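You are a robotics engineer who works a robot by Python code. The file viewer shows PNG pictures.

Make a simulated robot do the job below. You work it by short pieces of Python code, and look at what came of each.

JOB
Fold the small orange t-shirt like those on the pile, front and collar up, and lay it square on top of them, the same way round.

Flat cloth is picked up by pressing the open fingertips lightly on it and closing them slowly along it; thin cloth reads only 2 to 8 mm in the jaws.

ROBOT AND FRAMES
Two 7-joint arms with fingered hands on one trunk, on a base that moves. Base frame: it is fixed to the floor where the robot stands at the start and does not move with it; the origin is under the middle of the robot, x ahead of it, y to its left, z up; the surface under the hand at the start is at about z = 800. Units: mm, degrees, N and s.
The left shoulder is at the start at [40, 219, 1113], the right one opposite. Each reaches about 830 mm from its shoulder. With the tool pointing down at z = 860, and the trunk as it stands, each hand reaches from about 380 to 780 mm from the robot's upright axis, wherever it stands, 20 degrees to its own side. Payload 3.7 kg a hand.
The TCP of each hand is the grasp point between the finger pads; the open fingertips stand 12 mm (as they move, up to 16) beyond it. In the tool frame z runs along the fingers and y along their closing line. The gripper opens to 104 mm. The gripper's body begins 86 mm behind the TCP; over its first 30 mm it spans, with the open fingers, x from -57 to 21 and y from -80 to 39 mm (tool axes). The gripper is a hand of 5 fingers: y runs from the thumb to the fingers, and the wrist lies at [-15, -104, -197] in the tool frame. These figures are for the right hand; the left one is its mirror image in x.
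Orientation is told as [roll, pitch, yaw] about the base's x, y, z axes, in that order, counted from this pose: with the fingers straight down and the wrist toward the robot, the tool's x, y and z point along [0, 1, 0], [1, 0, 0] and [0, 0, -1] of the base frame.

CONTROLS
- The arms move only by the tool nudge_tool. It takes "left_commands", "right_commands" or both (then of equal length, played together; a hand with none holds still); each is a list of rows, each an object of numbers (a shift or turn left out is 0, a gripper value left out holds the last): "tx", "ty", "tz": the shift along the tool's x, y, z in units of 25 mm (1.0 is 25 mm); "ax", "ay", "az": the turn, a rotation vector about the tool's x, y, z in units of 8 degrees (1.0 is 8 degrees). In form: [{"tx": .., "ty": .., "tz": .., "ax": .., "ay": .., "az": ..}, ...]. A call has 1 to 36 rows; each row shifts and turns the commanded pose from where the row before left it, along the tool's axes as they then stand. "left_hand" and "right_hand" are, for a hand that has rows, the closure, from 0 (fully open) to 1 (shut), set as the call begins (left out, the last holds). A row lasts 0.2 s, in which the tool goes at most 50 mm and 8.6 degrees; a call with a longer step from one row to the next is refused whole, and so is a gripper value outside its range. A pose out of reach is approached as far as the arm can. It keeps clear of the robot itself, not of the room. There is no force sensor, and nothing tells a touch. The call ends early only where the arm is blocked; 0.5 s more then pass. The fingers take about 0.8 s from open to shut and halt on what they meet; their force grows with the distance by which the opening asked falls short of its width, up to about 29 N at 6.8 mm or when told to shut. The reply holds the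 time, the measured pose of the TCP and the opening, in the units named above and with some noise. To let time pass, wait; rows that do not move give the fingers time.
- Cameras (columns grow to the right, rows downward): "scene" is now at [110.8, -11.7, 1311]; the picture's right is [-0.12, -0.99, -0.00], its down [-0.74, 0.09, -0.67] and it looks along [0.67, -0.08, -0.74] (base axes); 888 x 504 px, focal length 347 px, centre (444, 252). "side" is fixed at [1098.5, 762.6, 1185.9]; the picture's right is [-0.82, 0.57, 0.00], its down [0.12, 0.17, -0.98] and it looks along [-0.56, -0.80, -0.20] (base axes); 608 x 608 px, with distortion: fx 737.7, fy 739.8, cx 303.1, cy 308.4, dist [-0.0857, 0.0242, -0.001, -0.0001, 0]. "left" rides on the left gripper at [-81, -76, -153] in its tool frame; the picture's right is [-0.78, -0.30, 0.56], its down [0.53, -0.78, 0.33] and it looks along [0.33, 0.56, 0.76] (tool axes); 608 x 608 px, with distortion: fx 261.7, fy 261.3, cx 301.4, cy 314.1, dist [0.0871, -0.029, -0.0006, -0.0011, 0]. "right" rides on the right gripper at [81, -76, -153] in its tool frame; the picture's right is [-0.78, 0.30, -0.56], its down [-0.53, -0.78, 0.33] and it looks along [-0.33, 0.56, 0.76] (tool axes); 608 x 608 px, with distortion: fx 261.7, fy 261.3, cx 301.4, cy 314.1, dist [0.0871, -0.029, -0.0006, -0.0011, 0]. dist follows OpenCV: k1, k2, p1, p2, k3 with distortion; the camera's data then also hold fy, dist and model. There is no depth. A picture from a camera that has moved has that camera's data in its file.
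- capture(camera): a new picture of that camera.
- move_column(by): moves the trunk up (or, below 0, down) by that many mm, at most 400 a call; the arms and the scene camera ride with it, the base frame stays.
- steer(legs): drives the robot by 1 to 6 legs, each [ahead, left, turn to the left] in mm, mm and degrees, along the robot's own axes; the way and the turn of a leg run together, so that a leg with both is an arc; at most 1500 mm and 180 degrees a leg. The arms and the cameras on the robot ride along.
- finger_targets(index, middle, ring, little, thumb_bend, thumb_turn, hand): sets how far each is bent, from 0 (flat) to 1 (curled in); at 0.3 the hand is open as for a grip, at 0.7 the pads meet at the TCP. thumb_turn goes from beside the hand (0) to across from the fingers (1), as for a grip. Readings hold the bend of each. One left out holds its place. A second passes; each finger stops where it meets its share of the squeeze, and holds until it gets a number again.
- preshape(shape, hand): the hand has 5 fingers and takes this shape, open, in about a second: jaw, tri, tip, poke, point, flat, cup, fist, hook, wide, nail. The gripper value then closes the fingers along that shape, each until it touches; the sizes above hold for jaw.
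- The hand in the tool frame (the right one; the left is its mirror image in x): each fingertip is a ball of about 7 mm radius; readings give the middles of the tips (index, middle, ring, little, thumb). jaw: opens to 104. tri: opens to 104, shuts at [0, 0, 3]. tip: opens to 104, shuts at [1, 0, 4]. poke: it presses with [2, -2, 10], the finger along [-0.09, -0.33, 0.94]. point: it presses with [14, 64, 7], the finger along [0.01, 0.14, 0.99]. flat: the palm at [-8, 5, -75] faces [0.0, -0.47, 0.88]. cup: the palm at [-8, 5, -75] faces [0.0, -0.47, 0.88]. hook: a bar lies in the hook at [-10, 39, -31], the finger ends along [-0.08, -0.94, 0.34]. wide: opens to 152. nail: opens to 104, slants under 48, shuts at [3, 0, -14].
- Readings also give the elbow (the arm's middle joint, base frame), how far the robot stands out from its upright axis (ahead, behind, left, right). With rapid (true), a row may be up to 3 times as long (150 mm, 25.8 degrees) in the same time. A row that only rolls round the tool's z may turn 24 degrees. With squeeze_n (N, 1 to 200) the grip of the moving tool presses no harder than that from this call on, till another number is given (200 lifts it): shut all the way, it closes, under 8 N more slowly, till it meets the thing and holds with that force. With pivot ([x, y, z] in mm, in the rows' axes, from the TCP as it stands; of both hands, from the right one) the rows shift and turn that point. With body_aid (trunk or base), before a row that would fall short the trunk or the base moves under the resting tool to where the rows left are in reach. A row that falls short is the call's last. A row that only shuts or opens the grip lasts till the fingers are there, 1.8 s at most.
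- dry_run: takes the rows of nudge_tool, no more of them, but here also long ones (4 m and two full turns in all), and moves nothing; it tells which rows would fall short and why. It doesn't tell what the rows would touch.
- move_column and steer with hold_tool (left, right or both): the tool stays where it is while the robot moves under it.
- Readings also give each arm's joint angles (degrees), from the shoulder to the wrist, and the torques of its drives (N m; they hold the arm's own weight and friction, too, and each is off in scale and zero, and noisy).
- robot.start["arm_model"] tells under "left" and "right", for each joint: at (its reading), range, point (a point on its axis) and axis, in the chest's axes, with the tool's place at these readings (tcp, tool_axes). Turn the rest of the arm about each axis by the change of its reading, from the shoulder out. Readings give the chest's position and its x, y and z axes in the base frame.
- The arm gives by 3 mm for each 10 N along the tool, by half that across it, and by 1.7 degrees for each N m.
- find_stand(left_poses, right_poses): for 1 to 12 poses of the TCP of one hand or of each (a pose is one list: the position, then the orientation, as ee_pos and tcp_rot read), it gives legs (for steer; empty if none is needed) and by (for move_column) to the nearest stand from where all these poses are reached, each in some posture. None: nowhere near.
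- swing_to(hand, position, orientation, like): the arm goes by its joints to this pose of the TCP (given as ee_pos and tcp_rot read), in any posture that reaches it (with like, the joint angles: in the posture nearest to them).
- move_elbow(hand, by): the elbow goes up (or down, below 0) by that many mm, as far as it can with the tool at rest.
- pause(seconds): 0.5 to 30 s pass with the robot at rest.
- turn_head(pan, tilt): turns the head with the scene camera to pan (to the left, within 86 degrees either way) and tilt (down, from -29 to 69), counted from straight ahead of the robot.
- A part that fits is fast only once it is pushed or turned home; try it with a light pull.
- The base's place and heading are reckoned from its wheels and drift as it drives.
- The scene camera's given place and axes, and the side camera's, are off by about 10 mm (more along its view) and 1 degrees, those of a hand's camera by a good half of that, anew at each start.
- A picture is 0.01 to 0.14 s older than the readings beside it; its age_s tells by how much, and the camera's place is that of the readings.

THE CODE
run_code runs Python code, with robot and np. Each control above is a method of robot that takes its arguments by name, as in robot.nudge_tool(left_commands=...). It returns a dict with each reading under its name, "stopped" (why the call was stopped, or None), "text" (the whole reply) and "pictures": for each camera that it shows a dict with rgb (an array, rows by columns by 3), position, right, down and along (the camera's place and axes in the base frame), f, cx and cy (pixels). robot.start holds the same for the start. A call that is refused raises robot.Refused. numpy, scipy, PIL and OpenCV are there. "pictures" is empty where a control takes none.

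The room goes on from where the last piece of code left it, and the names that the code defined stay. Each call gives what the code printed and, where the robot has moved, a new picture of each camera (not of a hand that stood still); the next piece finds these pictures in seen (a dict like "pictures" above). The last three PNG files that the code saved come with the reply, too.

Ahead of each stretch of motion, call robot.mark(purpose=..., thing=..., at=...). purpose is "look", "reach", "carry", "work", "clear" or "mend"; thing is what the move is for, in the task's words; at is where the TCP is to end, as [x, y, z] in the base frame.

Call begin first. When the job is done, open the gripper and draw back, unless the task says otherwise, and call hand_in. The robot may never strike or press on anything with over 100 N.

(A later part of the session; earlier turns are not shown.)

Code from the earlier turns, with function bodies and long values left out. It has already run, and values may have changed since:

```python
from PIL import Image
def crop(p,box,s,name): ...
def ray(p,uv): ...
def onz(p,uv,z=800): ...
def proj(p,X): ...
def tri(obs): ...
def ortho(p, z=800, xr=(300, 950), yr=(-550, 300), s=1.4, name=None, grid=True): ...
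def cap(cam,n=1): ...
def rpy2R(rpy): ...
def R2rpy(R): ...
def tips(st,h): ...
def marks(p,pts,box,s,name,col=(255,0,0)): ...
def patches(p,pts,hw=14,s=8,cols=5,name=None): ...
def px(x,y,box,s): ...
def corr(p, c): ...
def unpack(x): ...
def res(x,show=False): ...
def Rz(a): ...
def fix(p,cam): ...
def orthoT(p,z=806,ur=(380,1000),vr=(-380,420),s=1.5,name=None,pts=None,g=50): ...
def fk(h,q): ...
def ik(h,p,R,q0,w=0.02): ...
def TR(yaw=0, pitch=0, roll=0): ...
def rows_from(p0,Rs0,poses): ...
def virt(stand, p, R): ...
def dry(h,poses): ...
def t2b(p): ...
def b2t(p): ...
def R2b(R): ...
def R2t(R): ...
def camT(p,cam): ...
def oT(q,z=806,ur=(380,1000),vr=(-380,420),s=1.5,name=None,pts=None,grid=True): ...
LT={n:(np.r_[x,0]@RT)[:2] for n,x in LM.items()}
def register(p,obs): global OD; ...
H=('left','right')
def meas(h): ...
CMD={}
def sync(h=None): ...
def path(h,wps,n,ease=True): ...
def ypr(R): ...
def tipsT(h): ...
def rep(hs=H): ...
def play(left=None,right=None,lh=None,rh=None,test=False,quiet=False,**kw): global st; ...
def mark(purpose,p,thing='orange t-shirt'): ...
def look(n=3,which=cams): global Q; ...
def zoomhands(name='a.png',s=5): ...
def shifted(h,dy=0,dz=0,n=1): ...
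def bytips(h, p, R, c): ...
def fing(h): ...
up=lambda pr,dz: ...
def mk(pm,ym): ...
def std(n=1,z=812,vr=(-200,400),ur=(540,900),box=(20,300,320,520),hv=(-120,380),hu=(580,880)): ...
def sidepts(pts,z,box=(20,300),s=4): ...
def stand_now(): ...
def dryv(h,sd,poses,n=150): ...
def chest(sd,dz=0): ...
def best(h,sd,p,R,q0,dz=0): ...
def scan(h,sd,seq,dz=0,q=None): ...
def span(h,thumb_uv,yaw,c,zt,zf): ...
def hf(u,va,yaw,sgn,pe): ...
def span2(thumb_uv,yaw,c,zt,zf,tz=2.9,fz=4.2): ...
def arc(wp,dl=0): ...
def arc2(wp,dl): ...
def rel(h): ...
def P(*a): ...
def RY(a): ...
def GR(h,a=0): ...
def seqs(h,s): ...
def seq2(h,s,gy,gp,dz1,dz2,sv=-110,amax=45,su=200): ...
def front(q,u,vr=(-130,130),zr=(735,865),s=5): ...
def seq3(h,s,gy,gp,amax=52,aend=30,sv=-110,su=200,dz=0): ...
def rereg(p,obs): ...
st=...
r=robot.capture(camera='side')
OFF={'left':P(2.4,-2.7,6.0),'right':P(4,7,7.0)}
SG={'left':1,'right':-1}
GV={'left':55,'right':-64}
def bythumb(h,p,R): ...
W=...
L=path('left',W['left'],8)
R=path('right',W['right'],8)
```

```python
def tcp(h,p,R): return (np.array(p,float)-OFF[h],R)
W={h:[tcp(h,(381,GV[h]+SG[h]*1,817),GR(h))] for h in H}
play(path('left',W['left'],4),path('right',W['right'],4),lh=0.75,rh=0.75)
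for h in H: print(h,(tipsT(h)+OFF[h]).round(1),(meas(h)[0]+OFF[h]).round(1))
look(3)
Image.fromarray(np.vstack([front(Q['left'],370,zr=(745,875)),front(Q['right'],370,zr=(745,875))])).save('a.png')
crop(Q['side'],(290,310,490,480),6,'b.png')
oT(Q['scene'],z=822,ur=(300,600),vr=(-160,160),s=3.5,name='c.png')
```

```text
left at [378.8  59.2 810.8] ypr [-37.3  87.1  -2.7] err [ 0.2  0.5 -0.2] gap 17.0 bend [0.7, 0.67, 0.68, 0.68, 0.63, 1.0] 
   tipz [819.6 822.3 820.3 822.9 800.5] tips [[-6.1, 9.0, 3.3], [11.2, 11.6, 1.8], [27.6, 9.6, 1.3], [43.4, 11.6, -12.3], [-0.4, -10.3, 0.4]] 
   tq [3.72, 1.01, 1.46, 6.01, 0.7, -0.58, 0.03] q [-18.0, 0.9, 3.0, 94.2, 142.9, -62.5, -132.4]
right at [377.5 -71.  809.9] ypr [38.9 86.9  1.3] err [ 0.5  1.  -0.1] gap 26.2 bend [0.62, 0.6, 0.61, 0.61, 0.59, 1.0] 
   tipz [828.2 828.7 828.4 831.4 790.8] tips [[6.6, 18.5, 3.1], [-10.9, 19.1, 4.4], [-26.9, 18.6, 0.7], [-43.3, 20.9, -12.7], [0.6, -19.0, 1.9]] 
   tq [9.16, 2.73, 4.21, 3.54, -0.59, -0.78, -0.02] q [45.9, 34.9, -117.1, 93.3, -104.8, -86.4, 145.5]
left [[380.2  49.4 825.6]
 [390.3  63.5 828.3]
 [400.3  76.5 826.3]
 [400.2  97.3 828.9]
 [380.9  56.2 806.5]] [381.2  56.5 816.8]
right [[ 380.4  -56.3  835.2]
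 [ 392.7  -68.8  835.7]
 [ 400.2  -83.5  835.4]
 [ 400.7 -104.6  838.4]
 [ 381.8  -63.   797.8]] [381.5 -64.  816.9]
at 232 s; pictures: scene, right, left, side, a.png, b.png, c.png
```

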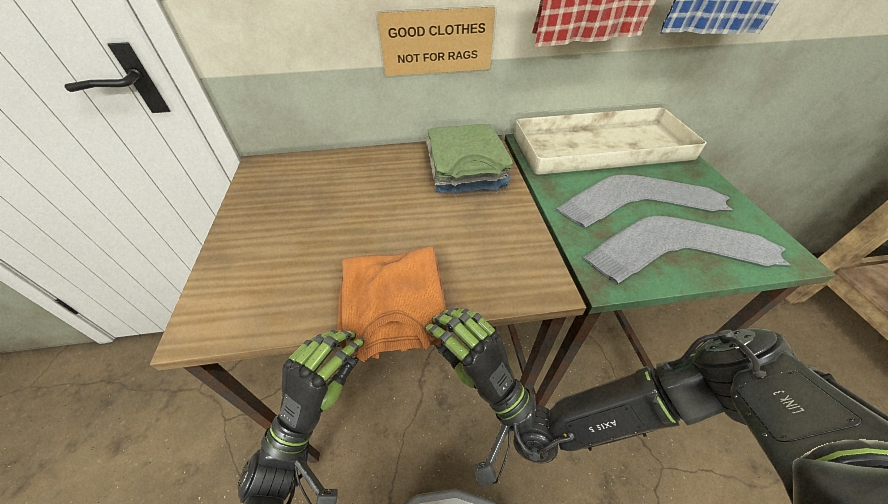

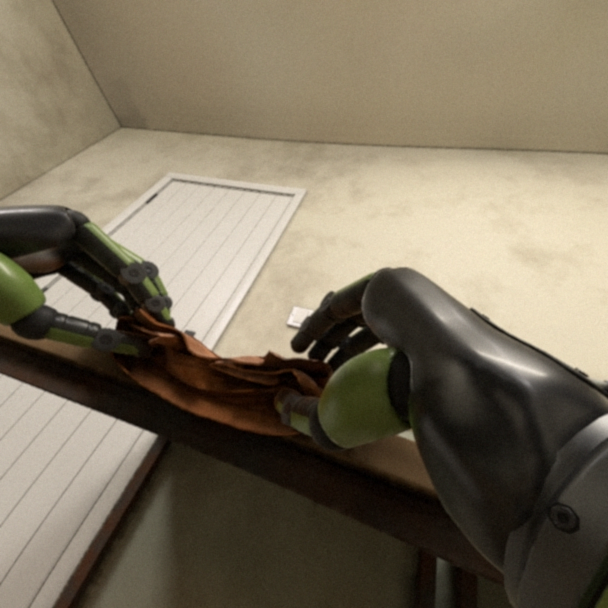

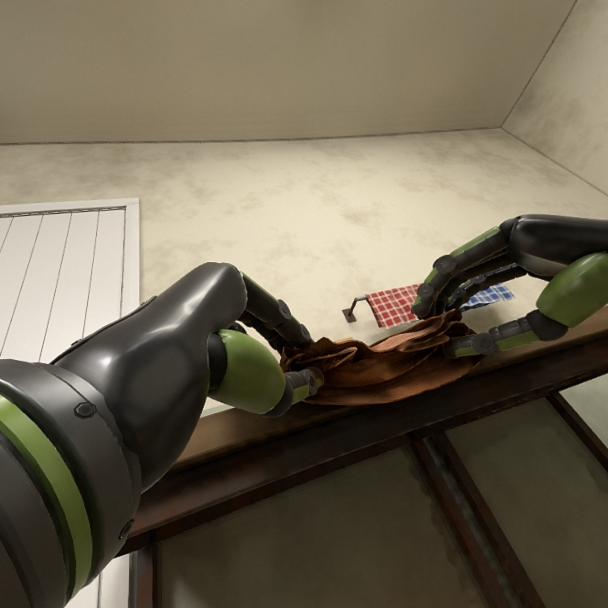

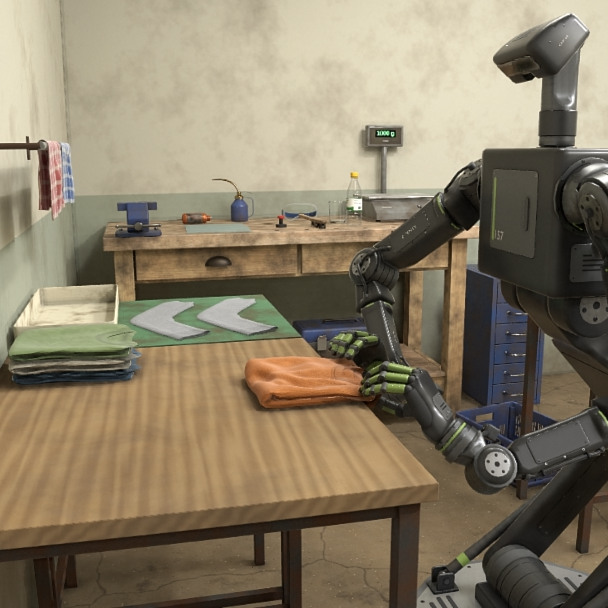

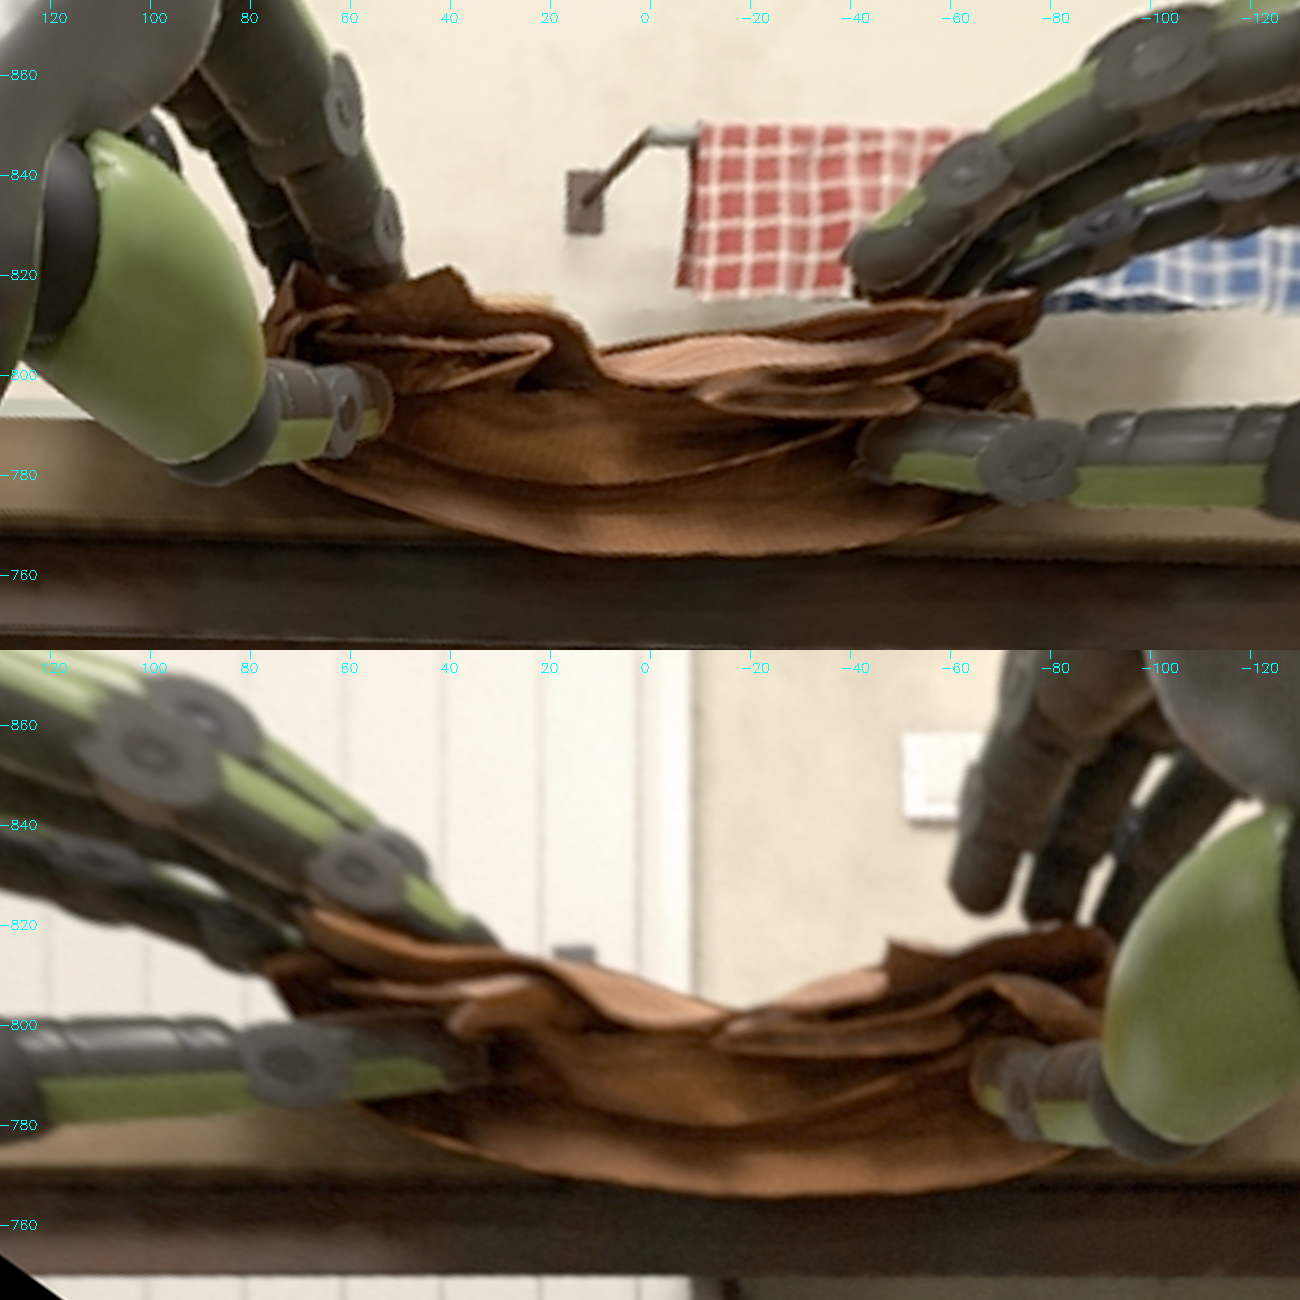

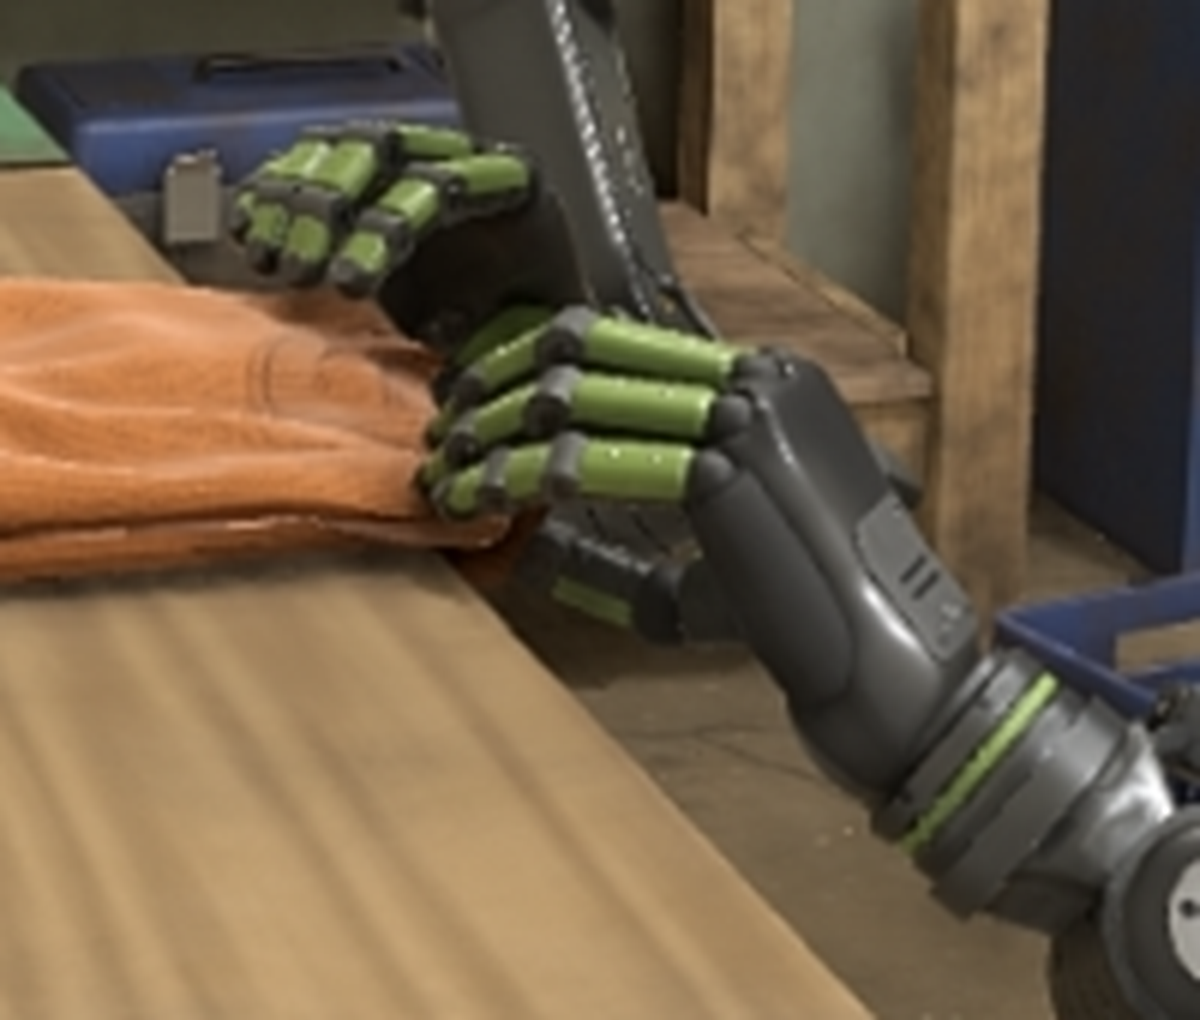

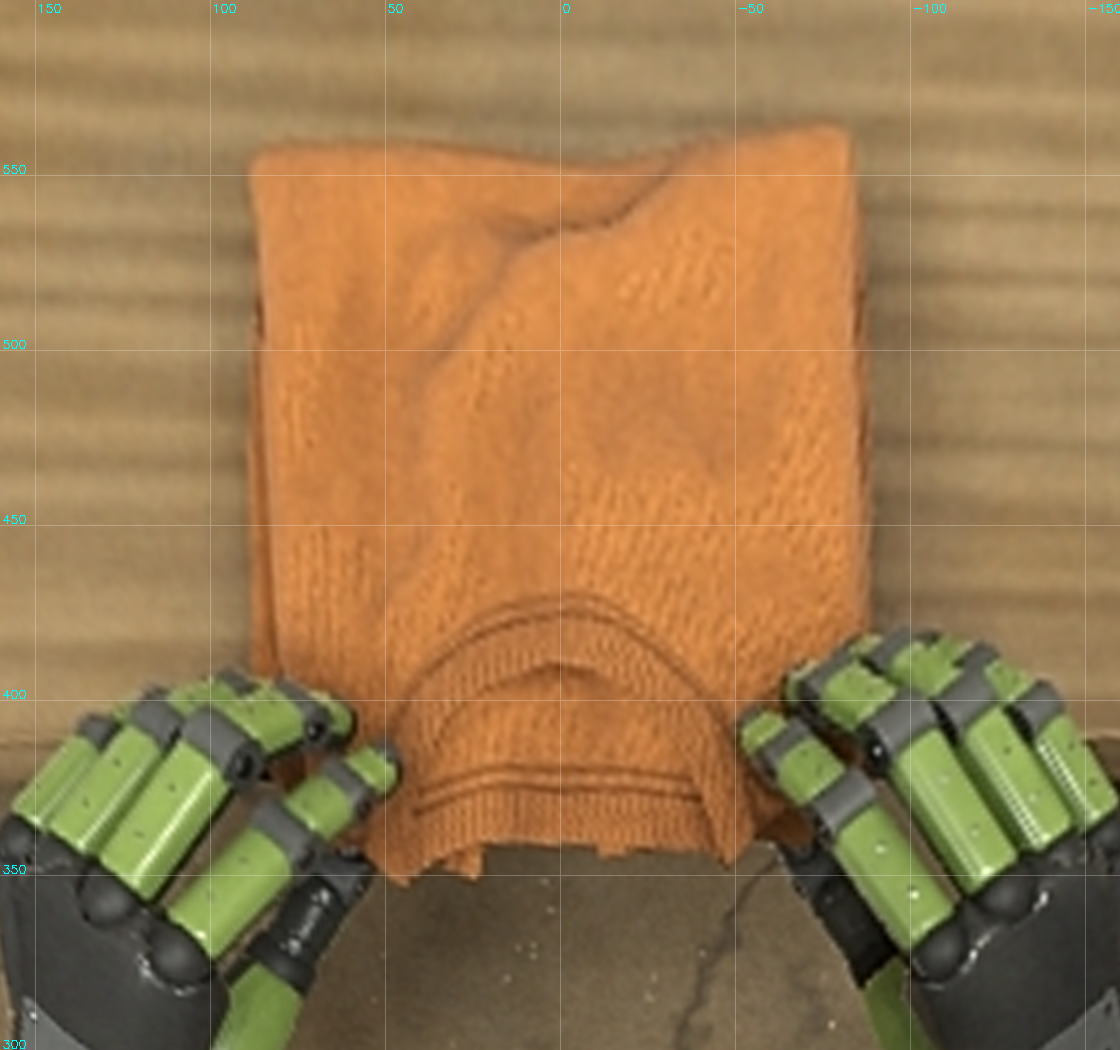

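```python
play([CMD['left']]*2,[CMD['right']]*2,lh=1.0,rh=1.0)
GV={'left':56.5,'right':-64.0}; VC=(GV['left']+GV['right'])/2; HW=(GV['left']-GV['right'])/2
def both(u,vc,z,a,yaw=0,hw=None):
    hw=HW if hw is None else hw
    return {h:tcp(h,P(u,vc,z)+Rz(yaw)@P(0,SG[h]*hw,0),Rz(yaw)@GR(h,a)) for h in H}
LIFT=[(390,VC,870,14),(425,VC,935,33),(480,VC,985,48),(530,VC,1030,55),(560,VC,1095,55)]
sd=stand_now()
for sd2 in((175,-80,-1),(190,-70,-1)):
    LAND=[(935,-197,1075,55),(935,-197,1050,55),(850,-197,1000,45),(790,-197,940,36),(768,-197,897,30),(690,-197,897,30)]
    rows={h+'_commands':rows_from(st[h+'_ee_pos'],rpy2R(st[h+'_tcp_rot']),[virt(sd,*both(*w)[h]) for w in LIFT]+[virt(sd2,*both(*w)[h]) for w in LAND]) for h in H}
    print(sd2,robot.dry_run(**rows)['text'][:260])
print([ (k,st[k]) for k in st if 'stand' in k or 'out' in k])
look(2)
Image.fromarray(np.vstack([front(Q['left'],370,zr=(745,875)),front(Q['right'],370,zr=(745,875))])).save('a.png')
```

```text
left at [378.7  59.2 811. ] ypr [-37.5  87.2  -2.6] err [0.1 0.5 0. ] gap 0.0 bend [0.68, 0.71, 0.71, 0.72, 0.66, 1.0] 
   tipz [815.1 815.4 812.2 813.1 799. ] tips [[-7.7, 4.3, 4.3], [13.4, 4.6, 2.4], [28.5, 1.3, 1.5], [43.0, 1.6, -12.2], [-1.2, -11.9, 2.6]] 
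   tq [3.59, 1.0, 1.41, 5.81, 0.63, -0.5, 0.02] q [-18.0, 0.9, 3.0, 94.2, 143.0, -62.6, -132.4]
right at [377.4 -70.9 809.9] ypr [38.9 86.9  1.3] err [ 0.4  1.1 -0.1] gap 0.0 bend [0.68, 0.7, 0.71, 0.71, 0.7, 1.0] 
   tipz [815.6 815.  813.2 817.  796.5] tips [[5.7, 6.0, 4.7], [-12.6, 5.4, 4.6], [-28.0, 3.4, 1.8], [-41.5, 6.5, -12.1], [0.0, -13.2, 4.8]] 
   tq [9.38, 2.61, 3.51, 3.44, -0.63, -0.75, -0.02] q [45.9, 34.9, -117.1, 93.2, -104.8, -86.4, 145.5]
(175, -80, -1) every row is in reach
left fingertips at the last pose, as now bent (base frame): [[434.0, -278.0, 894.0], [450.0, -266.0, 888.0], [459.0, -255.0, 881.0], [467.0, -237.0, 883.0], [430.0, -269.0, 878.0]]
right fingertips at the last pose, as now bent (base fram
(190, -70, -1) every row is in reach
left fingertips at the last pose, as now bent (base frame): [[417.0, -282.0, 894.0], [433.0, -270.0, 887.0], [441.0, -259.0, 881.0], [449.0, -241.0, 883.0], [413.0, -273.0, 878.0]]
right fingertips at the last pose, as now bent (base fram
[("left joints allow a turn about the tool's z of", [100.0, -60.0]), ("right joints allow a turn about the tool's z of", [50.0, -120.0]), ('stands out', [420.0, 370.0, 300.0, 460.0])]
at 236 s; pictures: scene, right, left, side, a.png
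```

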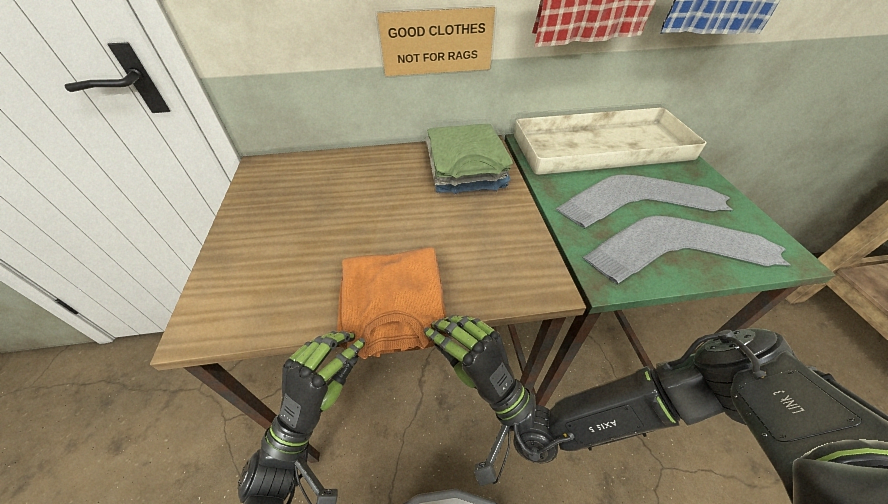

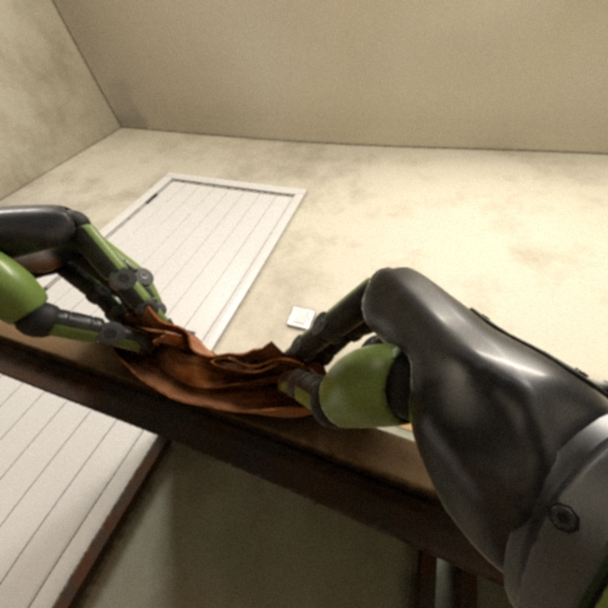

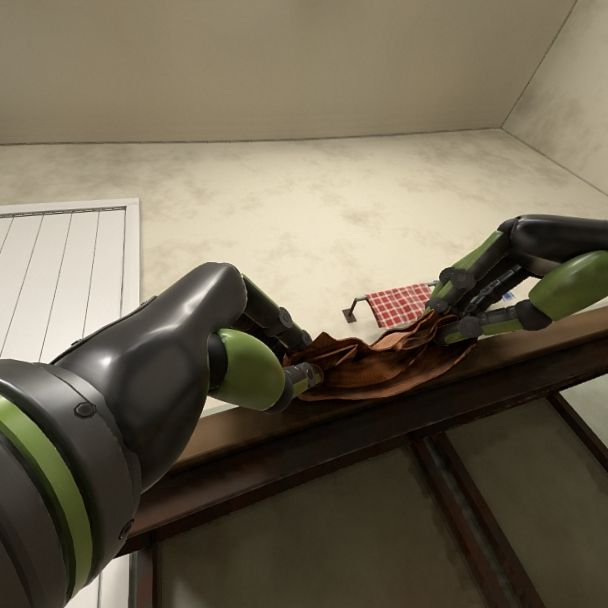

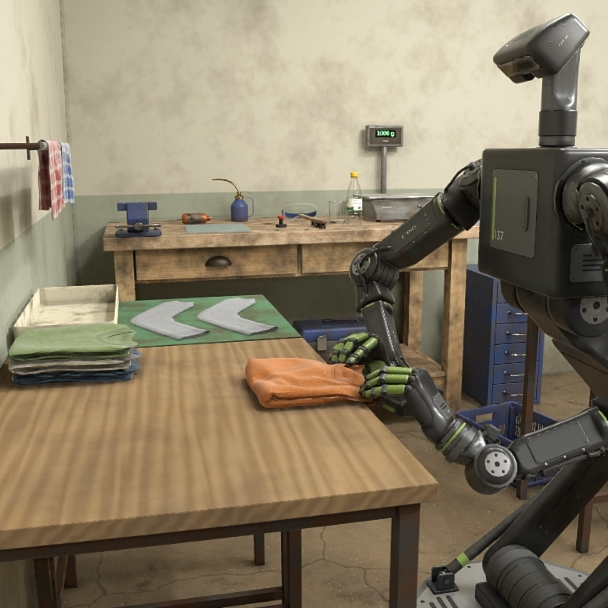

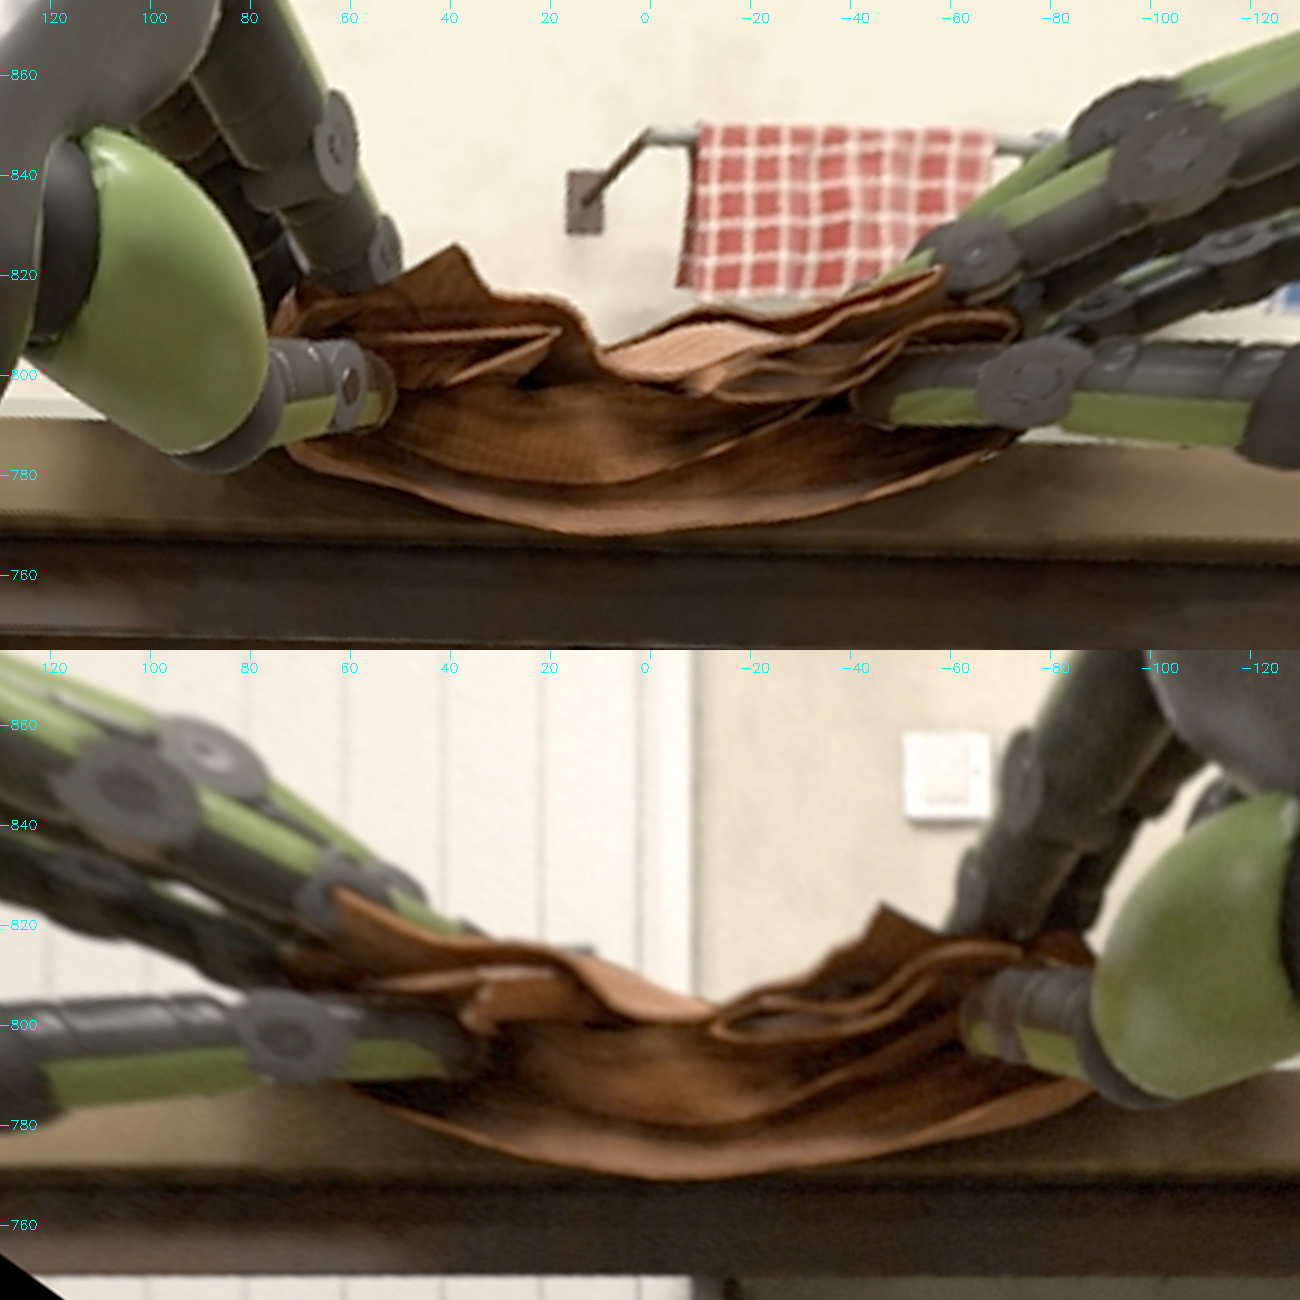

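```python
def go(ws,n,lh=None,rh=None,**kw):
    W=[both(*w) for w in ws]
    L=path('left',[w['left'] for w in W],n);R=path('right',[w['right'] for w in W],n)
    if play(L,R,test=True): return play(L,R,lh=lh,rh=rh,**kw)
HW=62.8
mark('carry',(480,VC,985))
go([(388,VC,865,13),(425,VC,935,33),(470,VC,978,46)],12)
look(2)
crop(Q['side'],(200,220,460,440),4.5,'b.png')
crop(Q['scene'],(280,200,520,400),5,'a.png')
```

```text
every row is in reach
left at [467.8  62.9 971.1] ypr [ -2.5  41.6 -38.4] err [ 0.2  1.2 -0.9] gap 0.0 bend [0.69, 0.7, 0.72, 0.72, 0.67, 1.0] 
   tipz [974.4 968.6 957.7 959.3 962. ] tips [[-7.1, 3.0, 3.4], [6.2, 4.6, 4.6], [27.5, -0.1, 0.9], [43.0, 1.6, -12.2], [-2.2, -12.9, 2.7]] 
   tq [10.33, 5.94, 7.31, 2.28, -0.63, -0.12, -0.02] q [50.0, 65.2, -68.4, 132.1, 164.0, 32.5, -67.1]
right at [466.4 -71.9 971.1] ypr [ 2.9 41.8 38.2] err [0.4 1.6 0.1] gap 0.0 bend [0.67, 0.69, 0.72, 0.72, 0.7, 1.0] 
   tipz [974.6 967.8 958.7 959.7 964.1] tips [[6.3, 5.9, 5.7], [-8.7, 6.1, 5.7], [-28.4, 0.7, -0.4], [-42.8, 2.6, -11.2], [1.1, -8.1, 3.6]] 
   tq [10.4, 2.34, 5.94, 1.86, -1.13, -0.32, -0.03] q [82.6, 51.1, -105.3, 130.8, -23.6, -49.3, 131.0]
at 243 s; pictures: scene, right, left, side, b.png, a.png
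```

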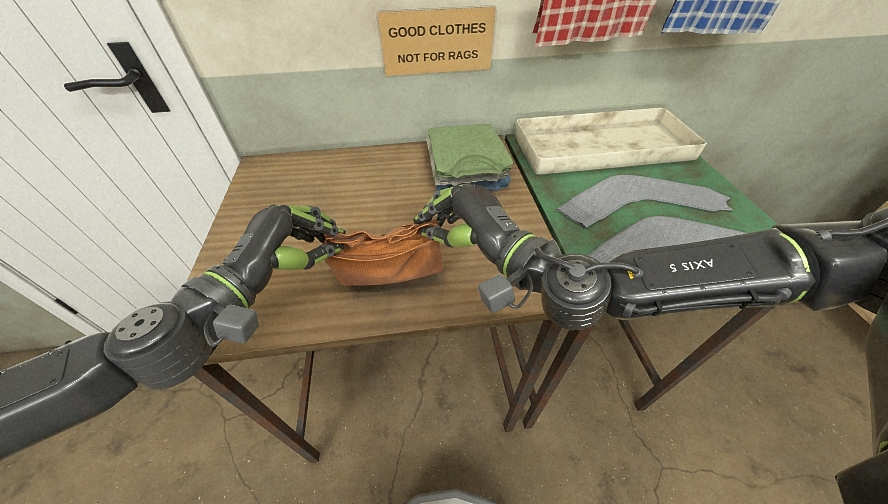

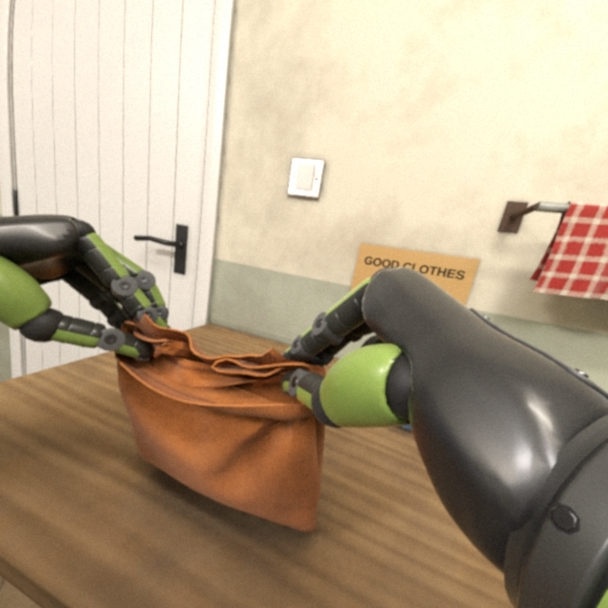

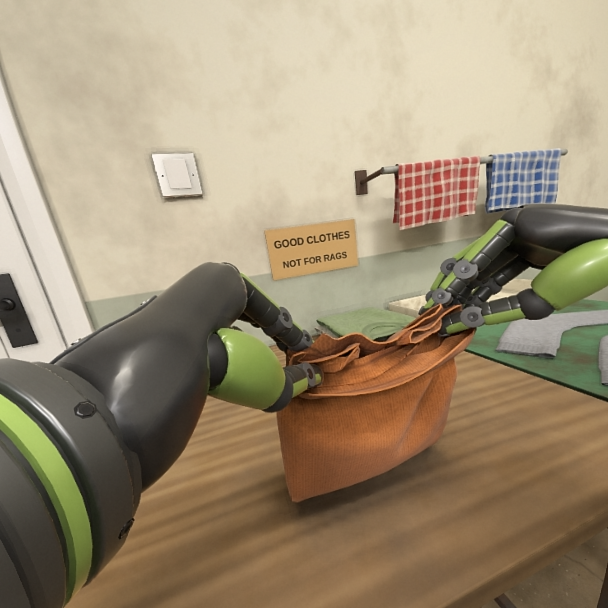

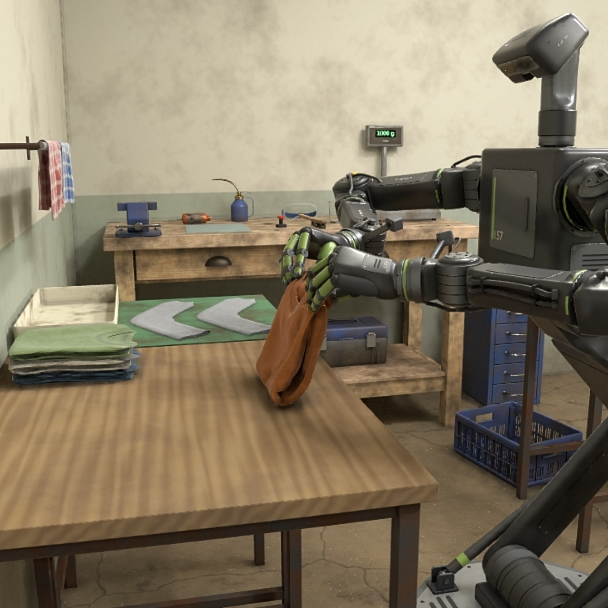

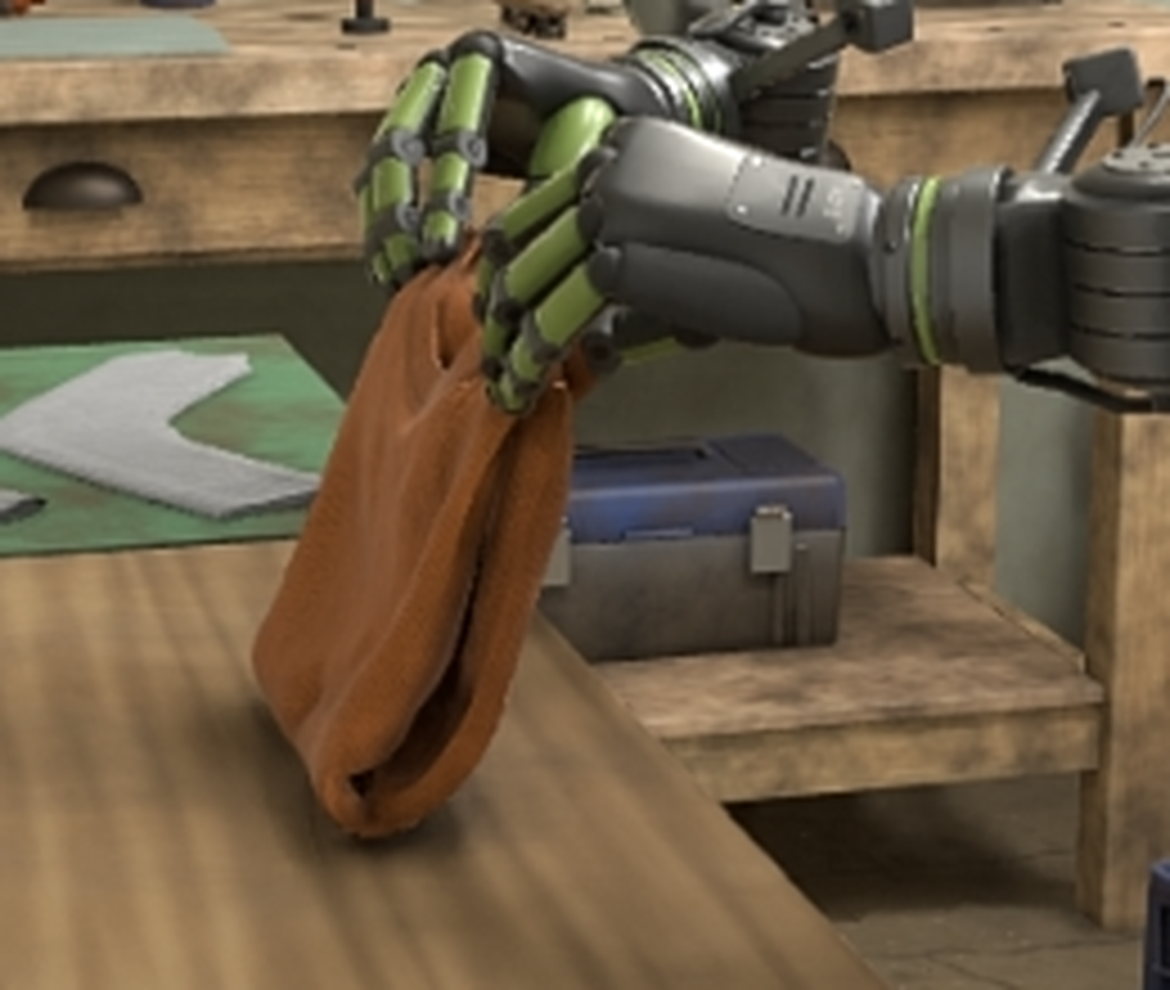

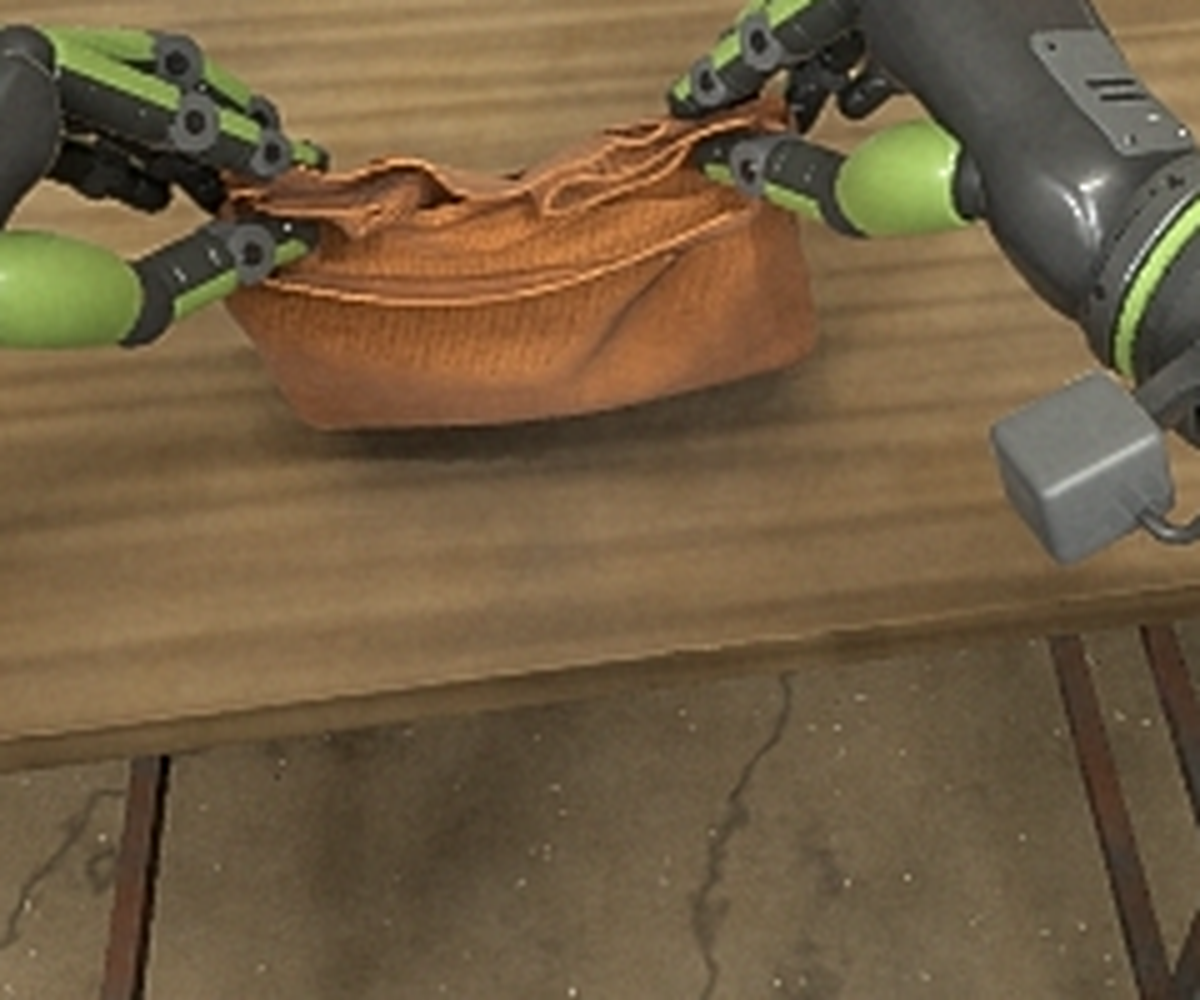

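```python
sd=stand_now()
def trial(pre,dz,sd2,land,show=200):
    rows={}
    for h in H:
        S=[virt(sd,*both(*w)[h]) for w in pre]+[virt(sd2,*both(w[0],w[1],w[2]-dz,w[3])[h]) for w in land]
        rows[h+'_commands']=rows_from(st[h+'_ee_pos'],rpy2R(st[h+'_tcp_rot']),S)
    t=robot.dry_run(**rows)['text']; print(dz,sd2,[l[:show] for l in t.split('\n') if 'fingertips' not in l])
for am in (46,38):
  LAND=[(895,-197,1070,am),(895,-197,1045,am),(850,-197,1005,am-5),(790,-197,940,34),(768,-197,897,30),(690,-197,897,30)]
  for dz in (0,60,115):
    for sd2 in((175,-80,-1),):
        pre=[] if dz==115 else [(540,VC,1090-dz,am)]
        print(am,end=' ');trial(pre,dz,sd2,LAND)
```

```text
46 0 (175, -80, -1) ['every row is in reach']
46 60 (175, -80, -1) ['every row is in reach']
46 115 (175, -80, -1) ['every row is in reach']
38 0 (175, -80, -1) ['every row is in reach']
38 60 (175, -80, -1) ['every row is in reach']
38 115 (175, -80, -1) ['every row is in reach']
at 243 s; pictures: scene, side
```

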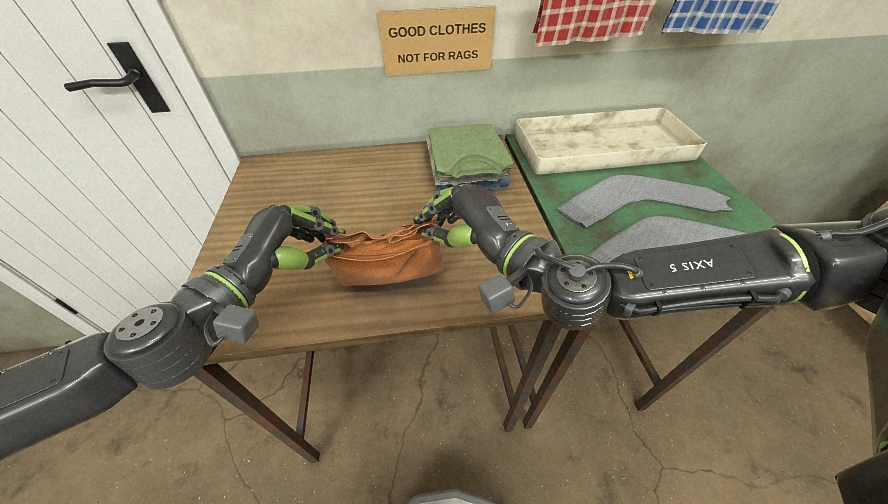

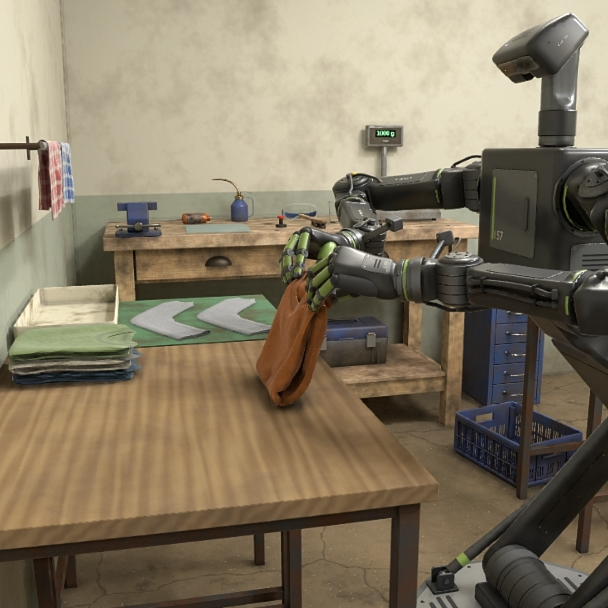

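```python
mark('carry',(656,-48,1078))
cb={h:meas(h) for h in H}
st=robot.move_column(by=100); print(st['stopped'])
st=robot.steer(legs=[[186,-42,0]]); print(st['stopped'],stand_now()); sync(); rep()
look(2)
p0=cap('scene',3)
pr={n:np.ravel(proj(Q['scene'],np.array([*LT[n],802.1]))) for n in('tnl','tnr','tfl')}
print(pr)
patches(p0,{n:tuple(v[:2]) for n,v in pr.items()},cols=3,name='c.png')
crop(Q['side'],(0,160,320,420),4,'b.png')
```

```text
None
None (np.float64(177.13615069931205), np.float64(-79.25653235877161), np.float64(-1.0919432127953774))
left at [ 657.9   16.2 1070.4] ypr [ -2.7  41.4 -38.3] err [0. 0. 0.] gap 0.0 bend [0.69, 0.7, 0.72, 0.72, 0.67, 1.0] 
   tipz [1073.7 1067.9 1057.  1058.6 1061.3] tips [[-7.1, 3.0, 3.4], [6.2, 4.6, 4.6], [27.5, -0.1, 0.9], [43.0, 1.6, -12.2], [-2.2, -12.9, 2.7]] 
   tq [9.86, 6.81, 7.45, 3.04, -0.74, -0.03, 0.04] q [50.2, 65.7, -68.7, 132.9, 163.7, 32.9, -66.7]
right at [ 655.2 -118.9 1069.5] ypr [ 2.7 41.6 38.3] err [0. 0. 0.] gap 0.0 bend [0.66, 0.68, 0.72, 0.72, 0.7, 1.0] 
   tipz [1073.  1066.2 1057.  1058.  1062.9] tips [[6.3, 5.9, 5.7], [-8.7, 6.1, 5.7], [-28.4, 0.7, -0.4], [-42.8, 2.6, -11.2], [1.2, -8.0, 3.1]] 
   tq [11.56, 2.11, 5.73, 2.62, -1.16, -0.35, -0.06] q [82.4, 51.4, -105.1, 131.7, -23.5, -49.8, 130.4]
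{'tnl': array([103.45, 527.94]), 'tnr': array([588.02, 447.56]), 'tfl': array([221.39, 235.01])}
at 251 s; pictures: scene, right, left, side, c.png, b.png
```

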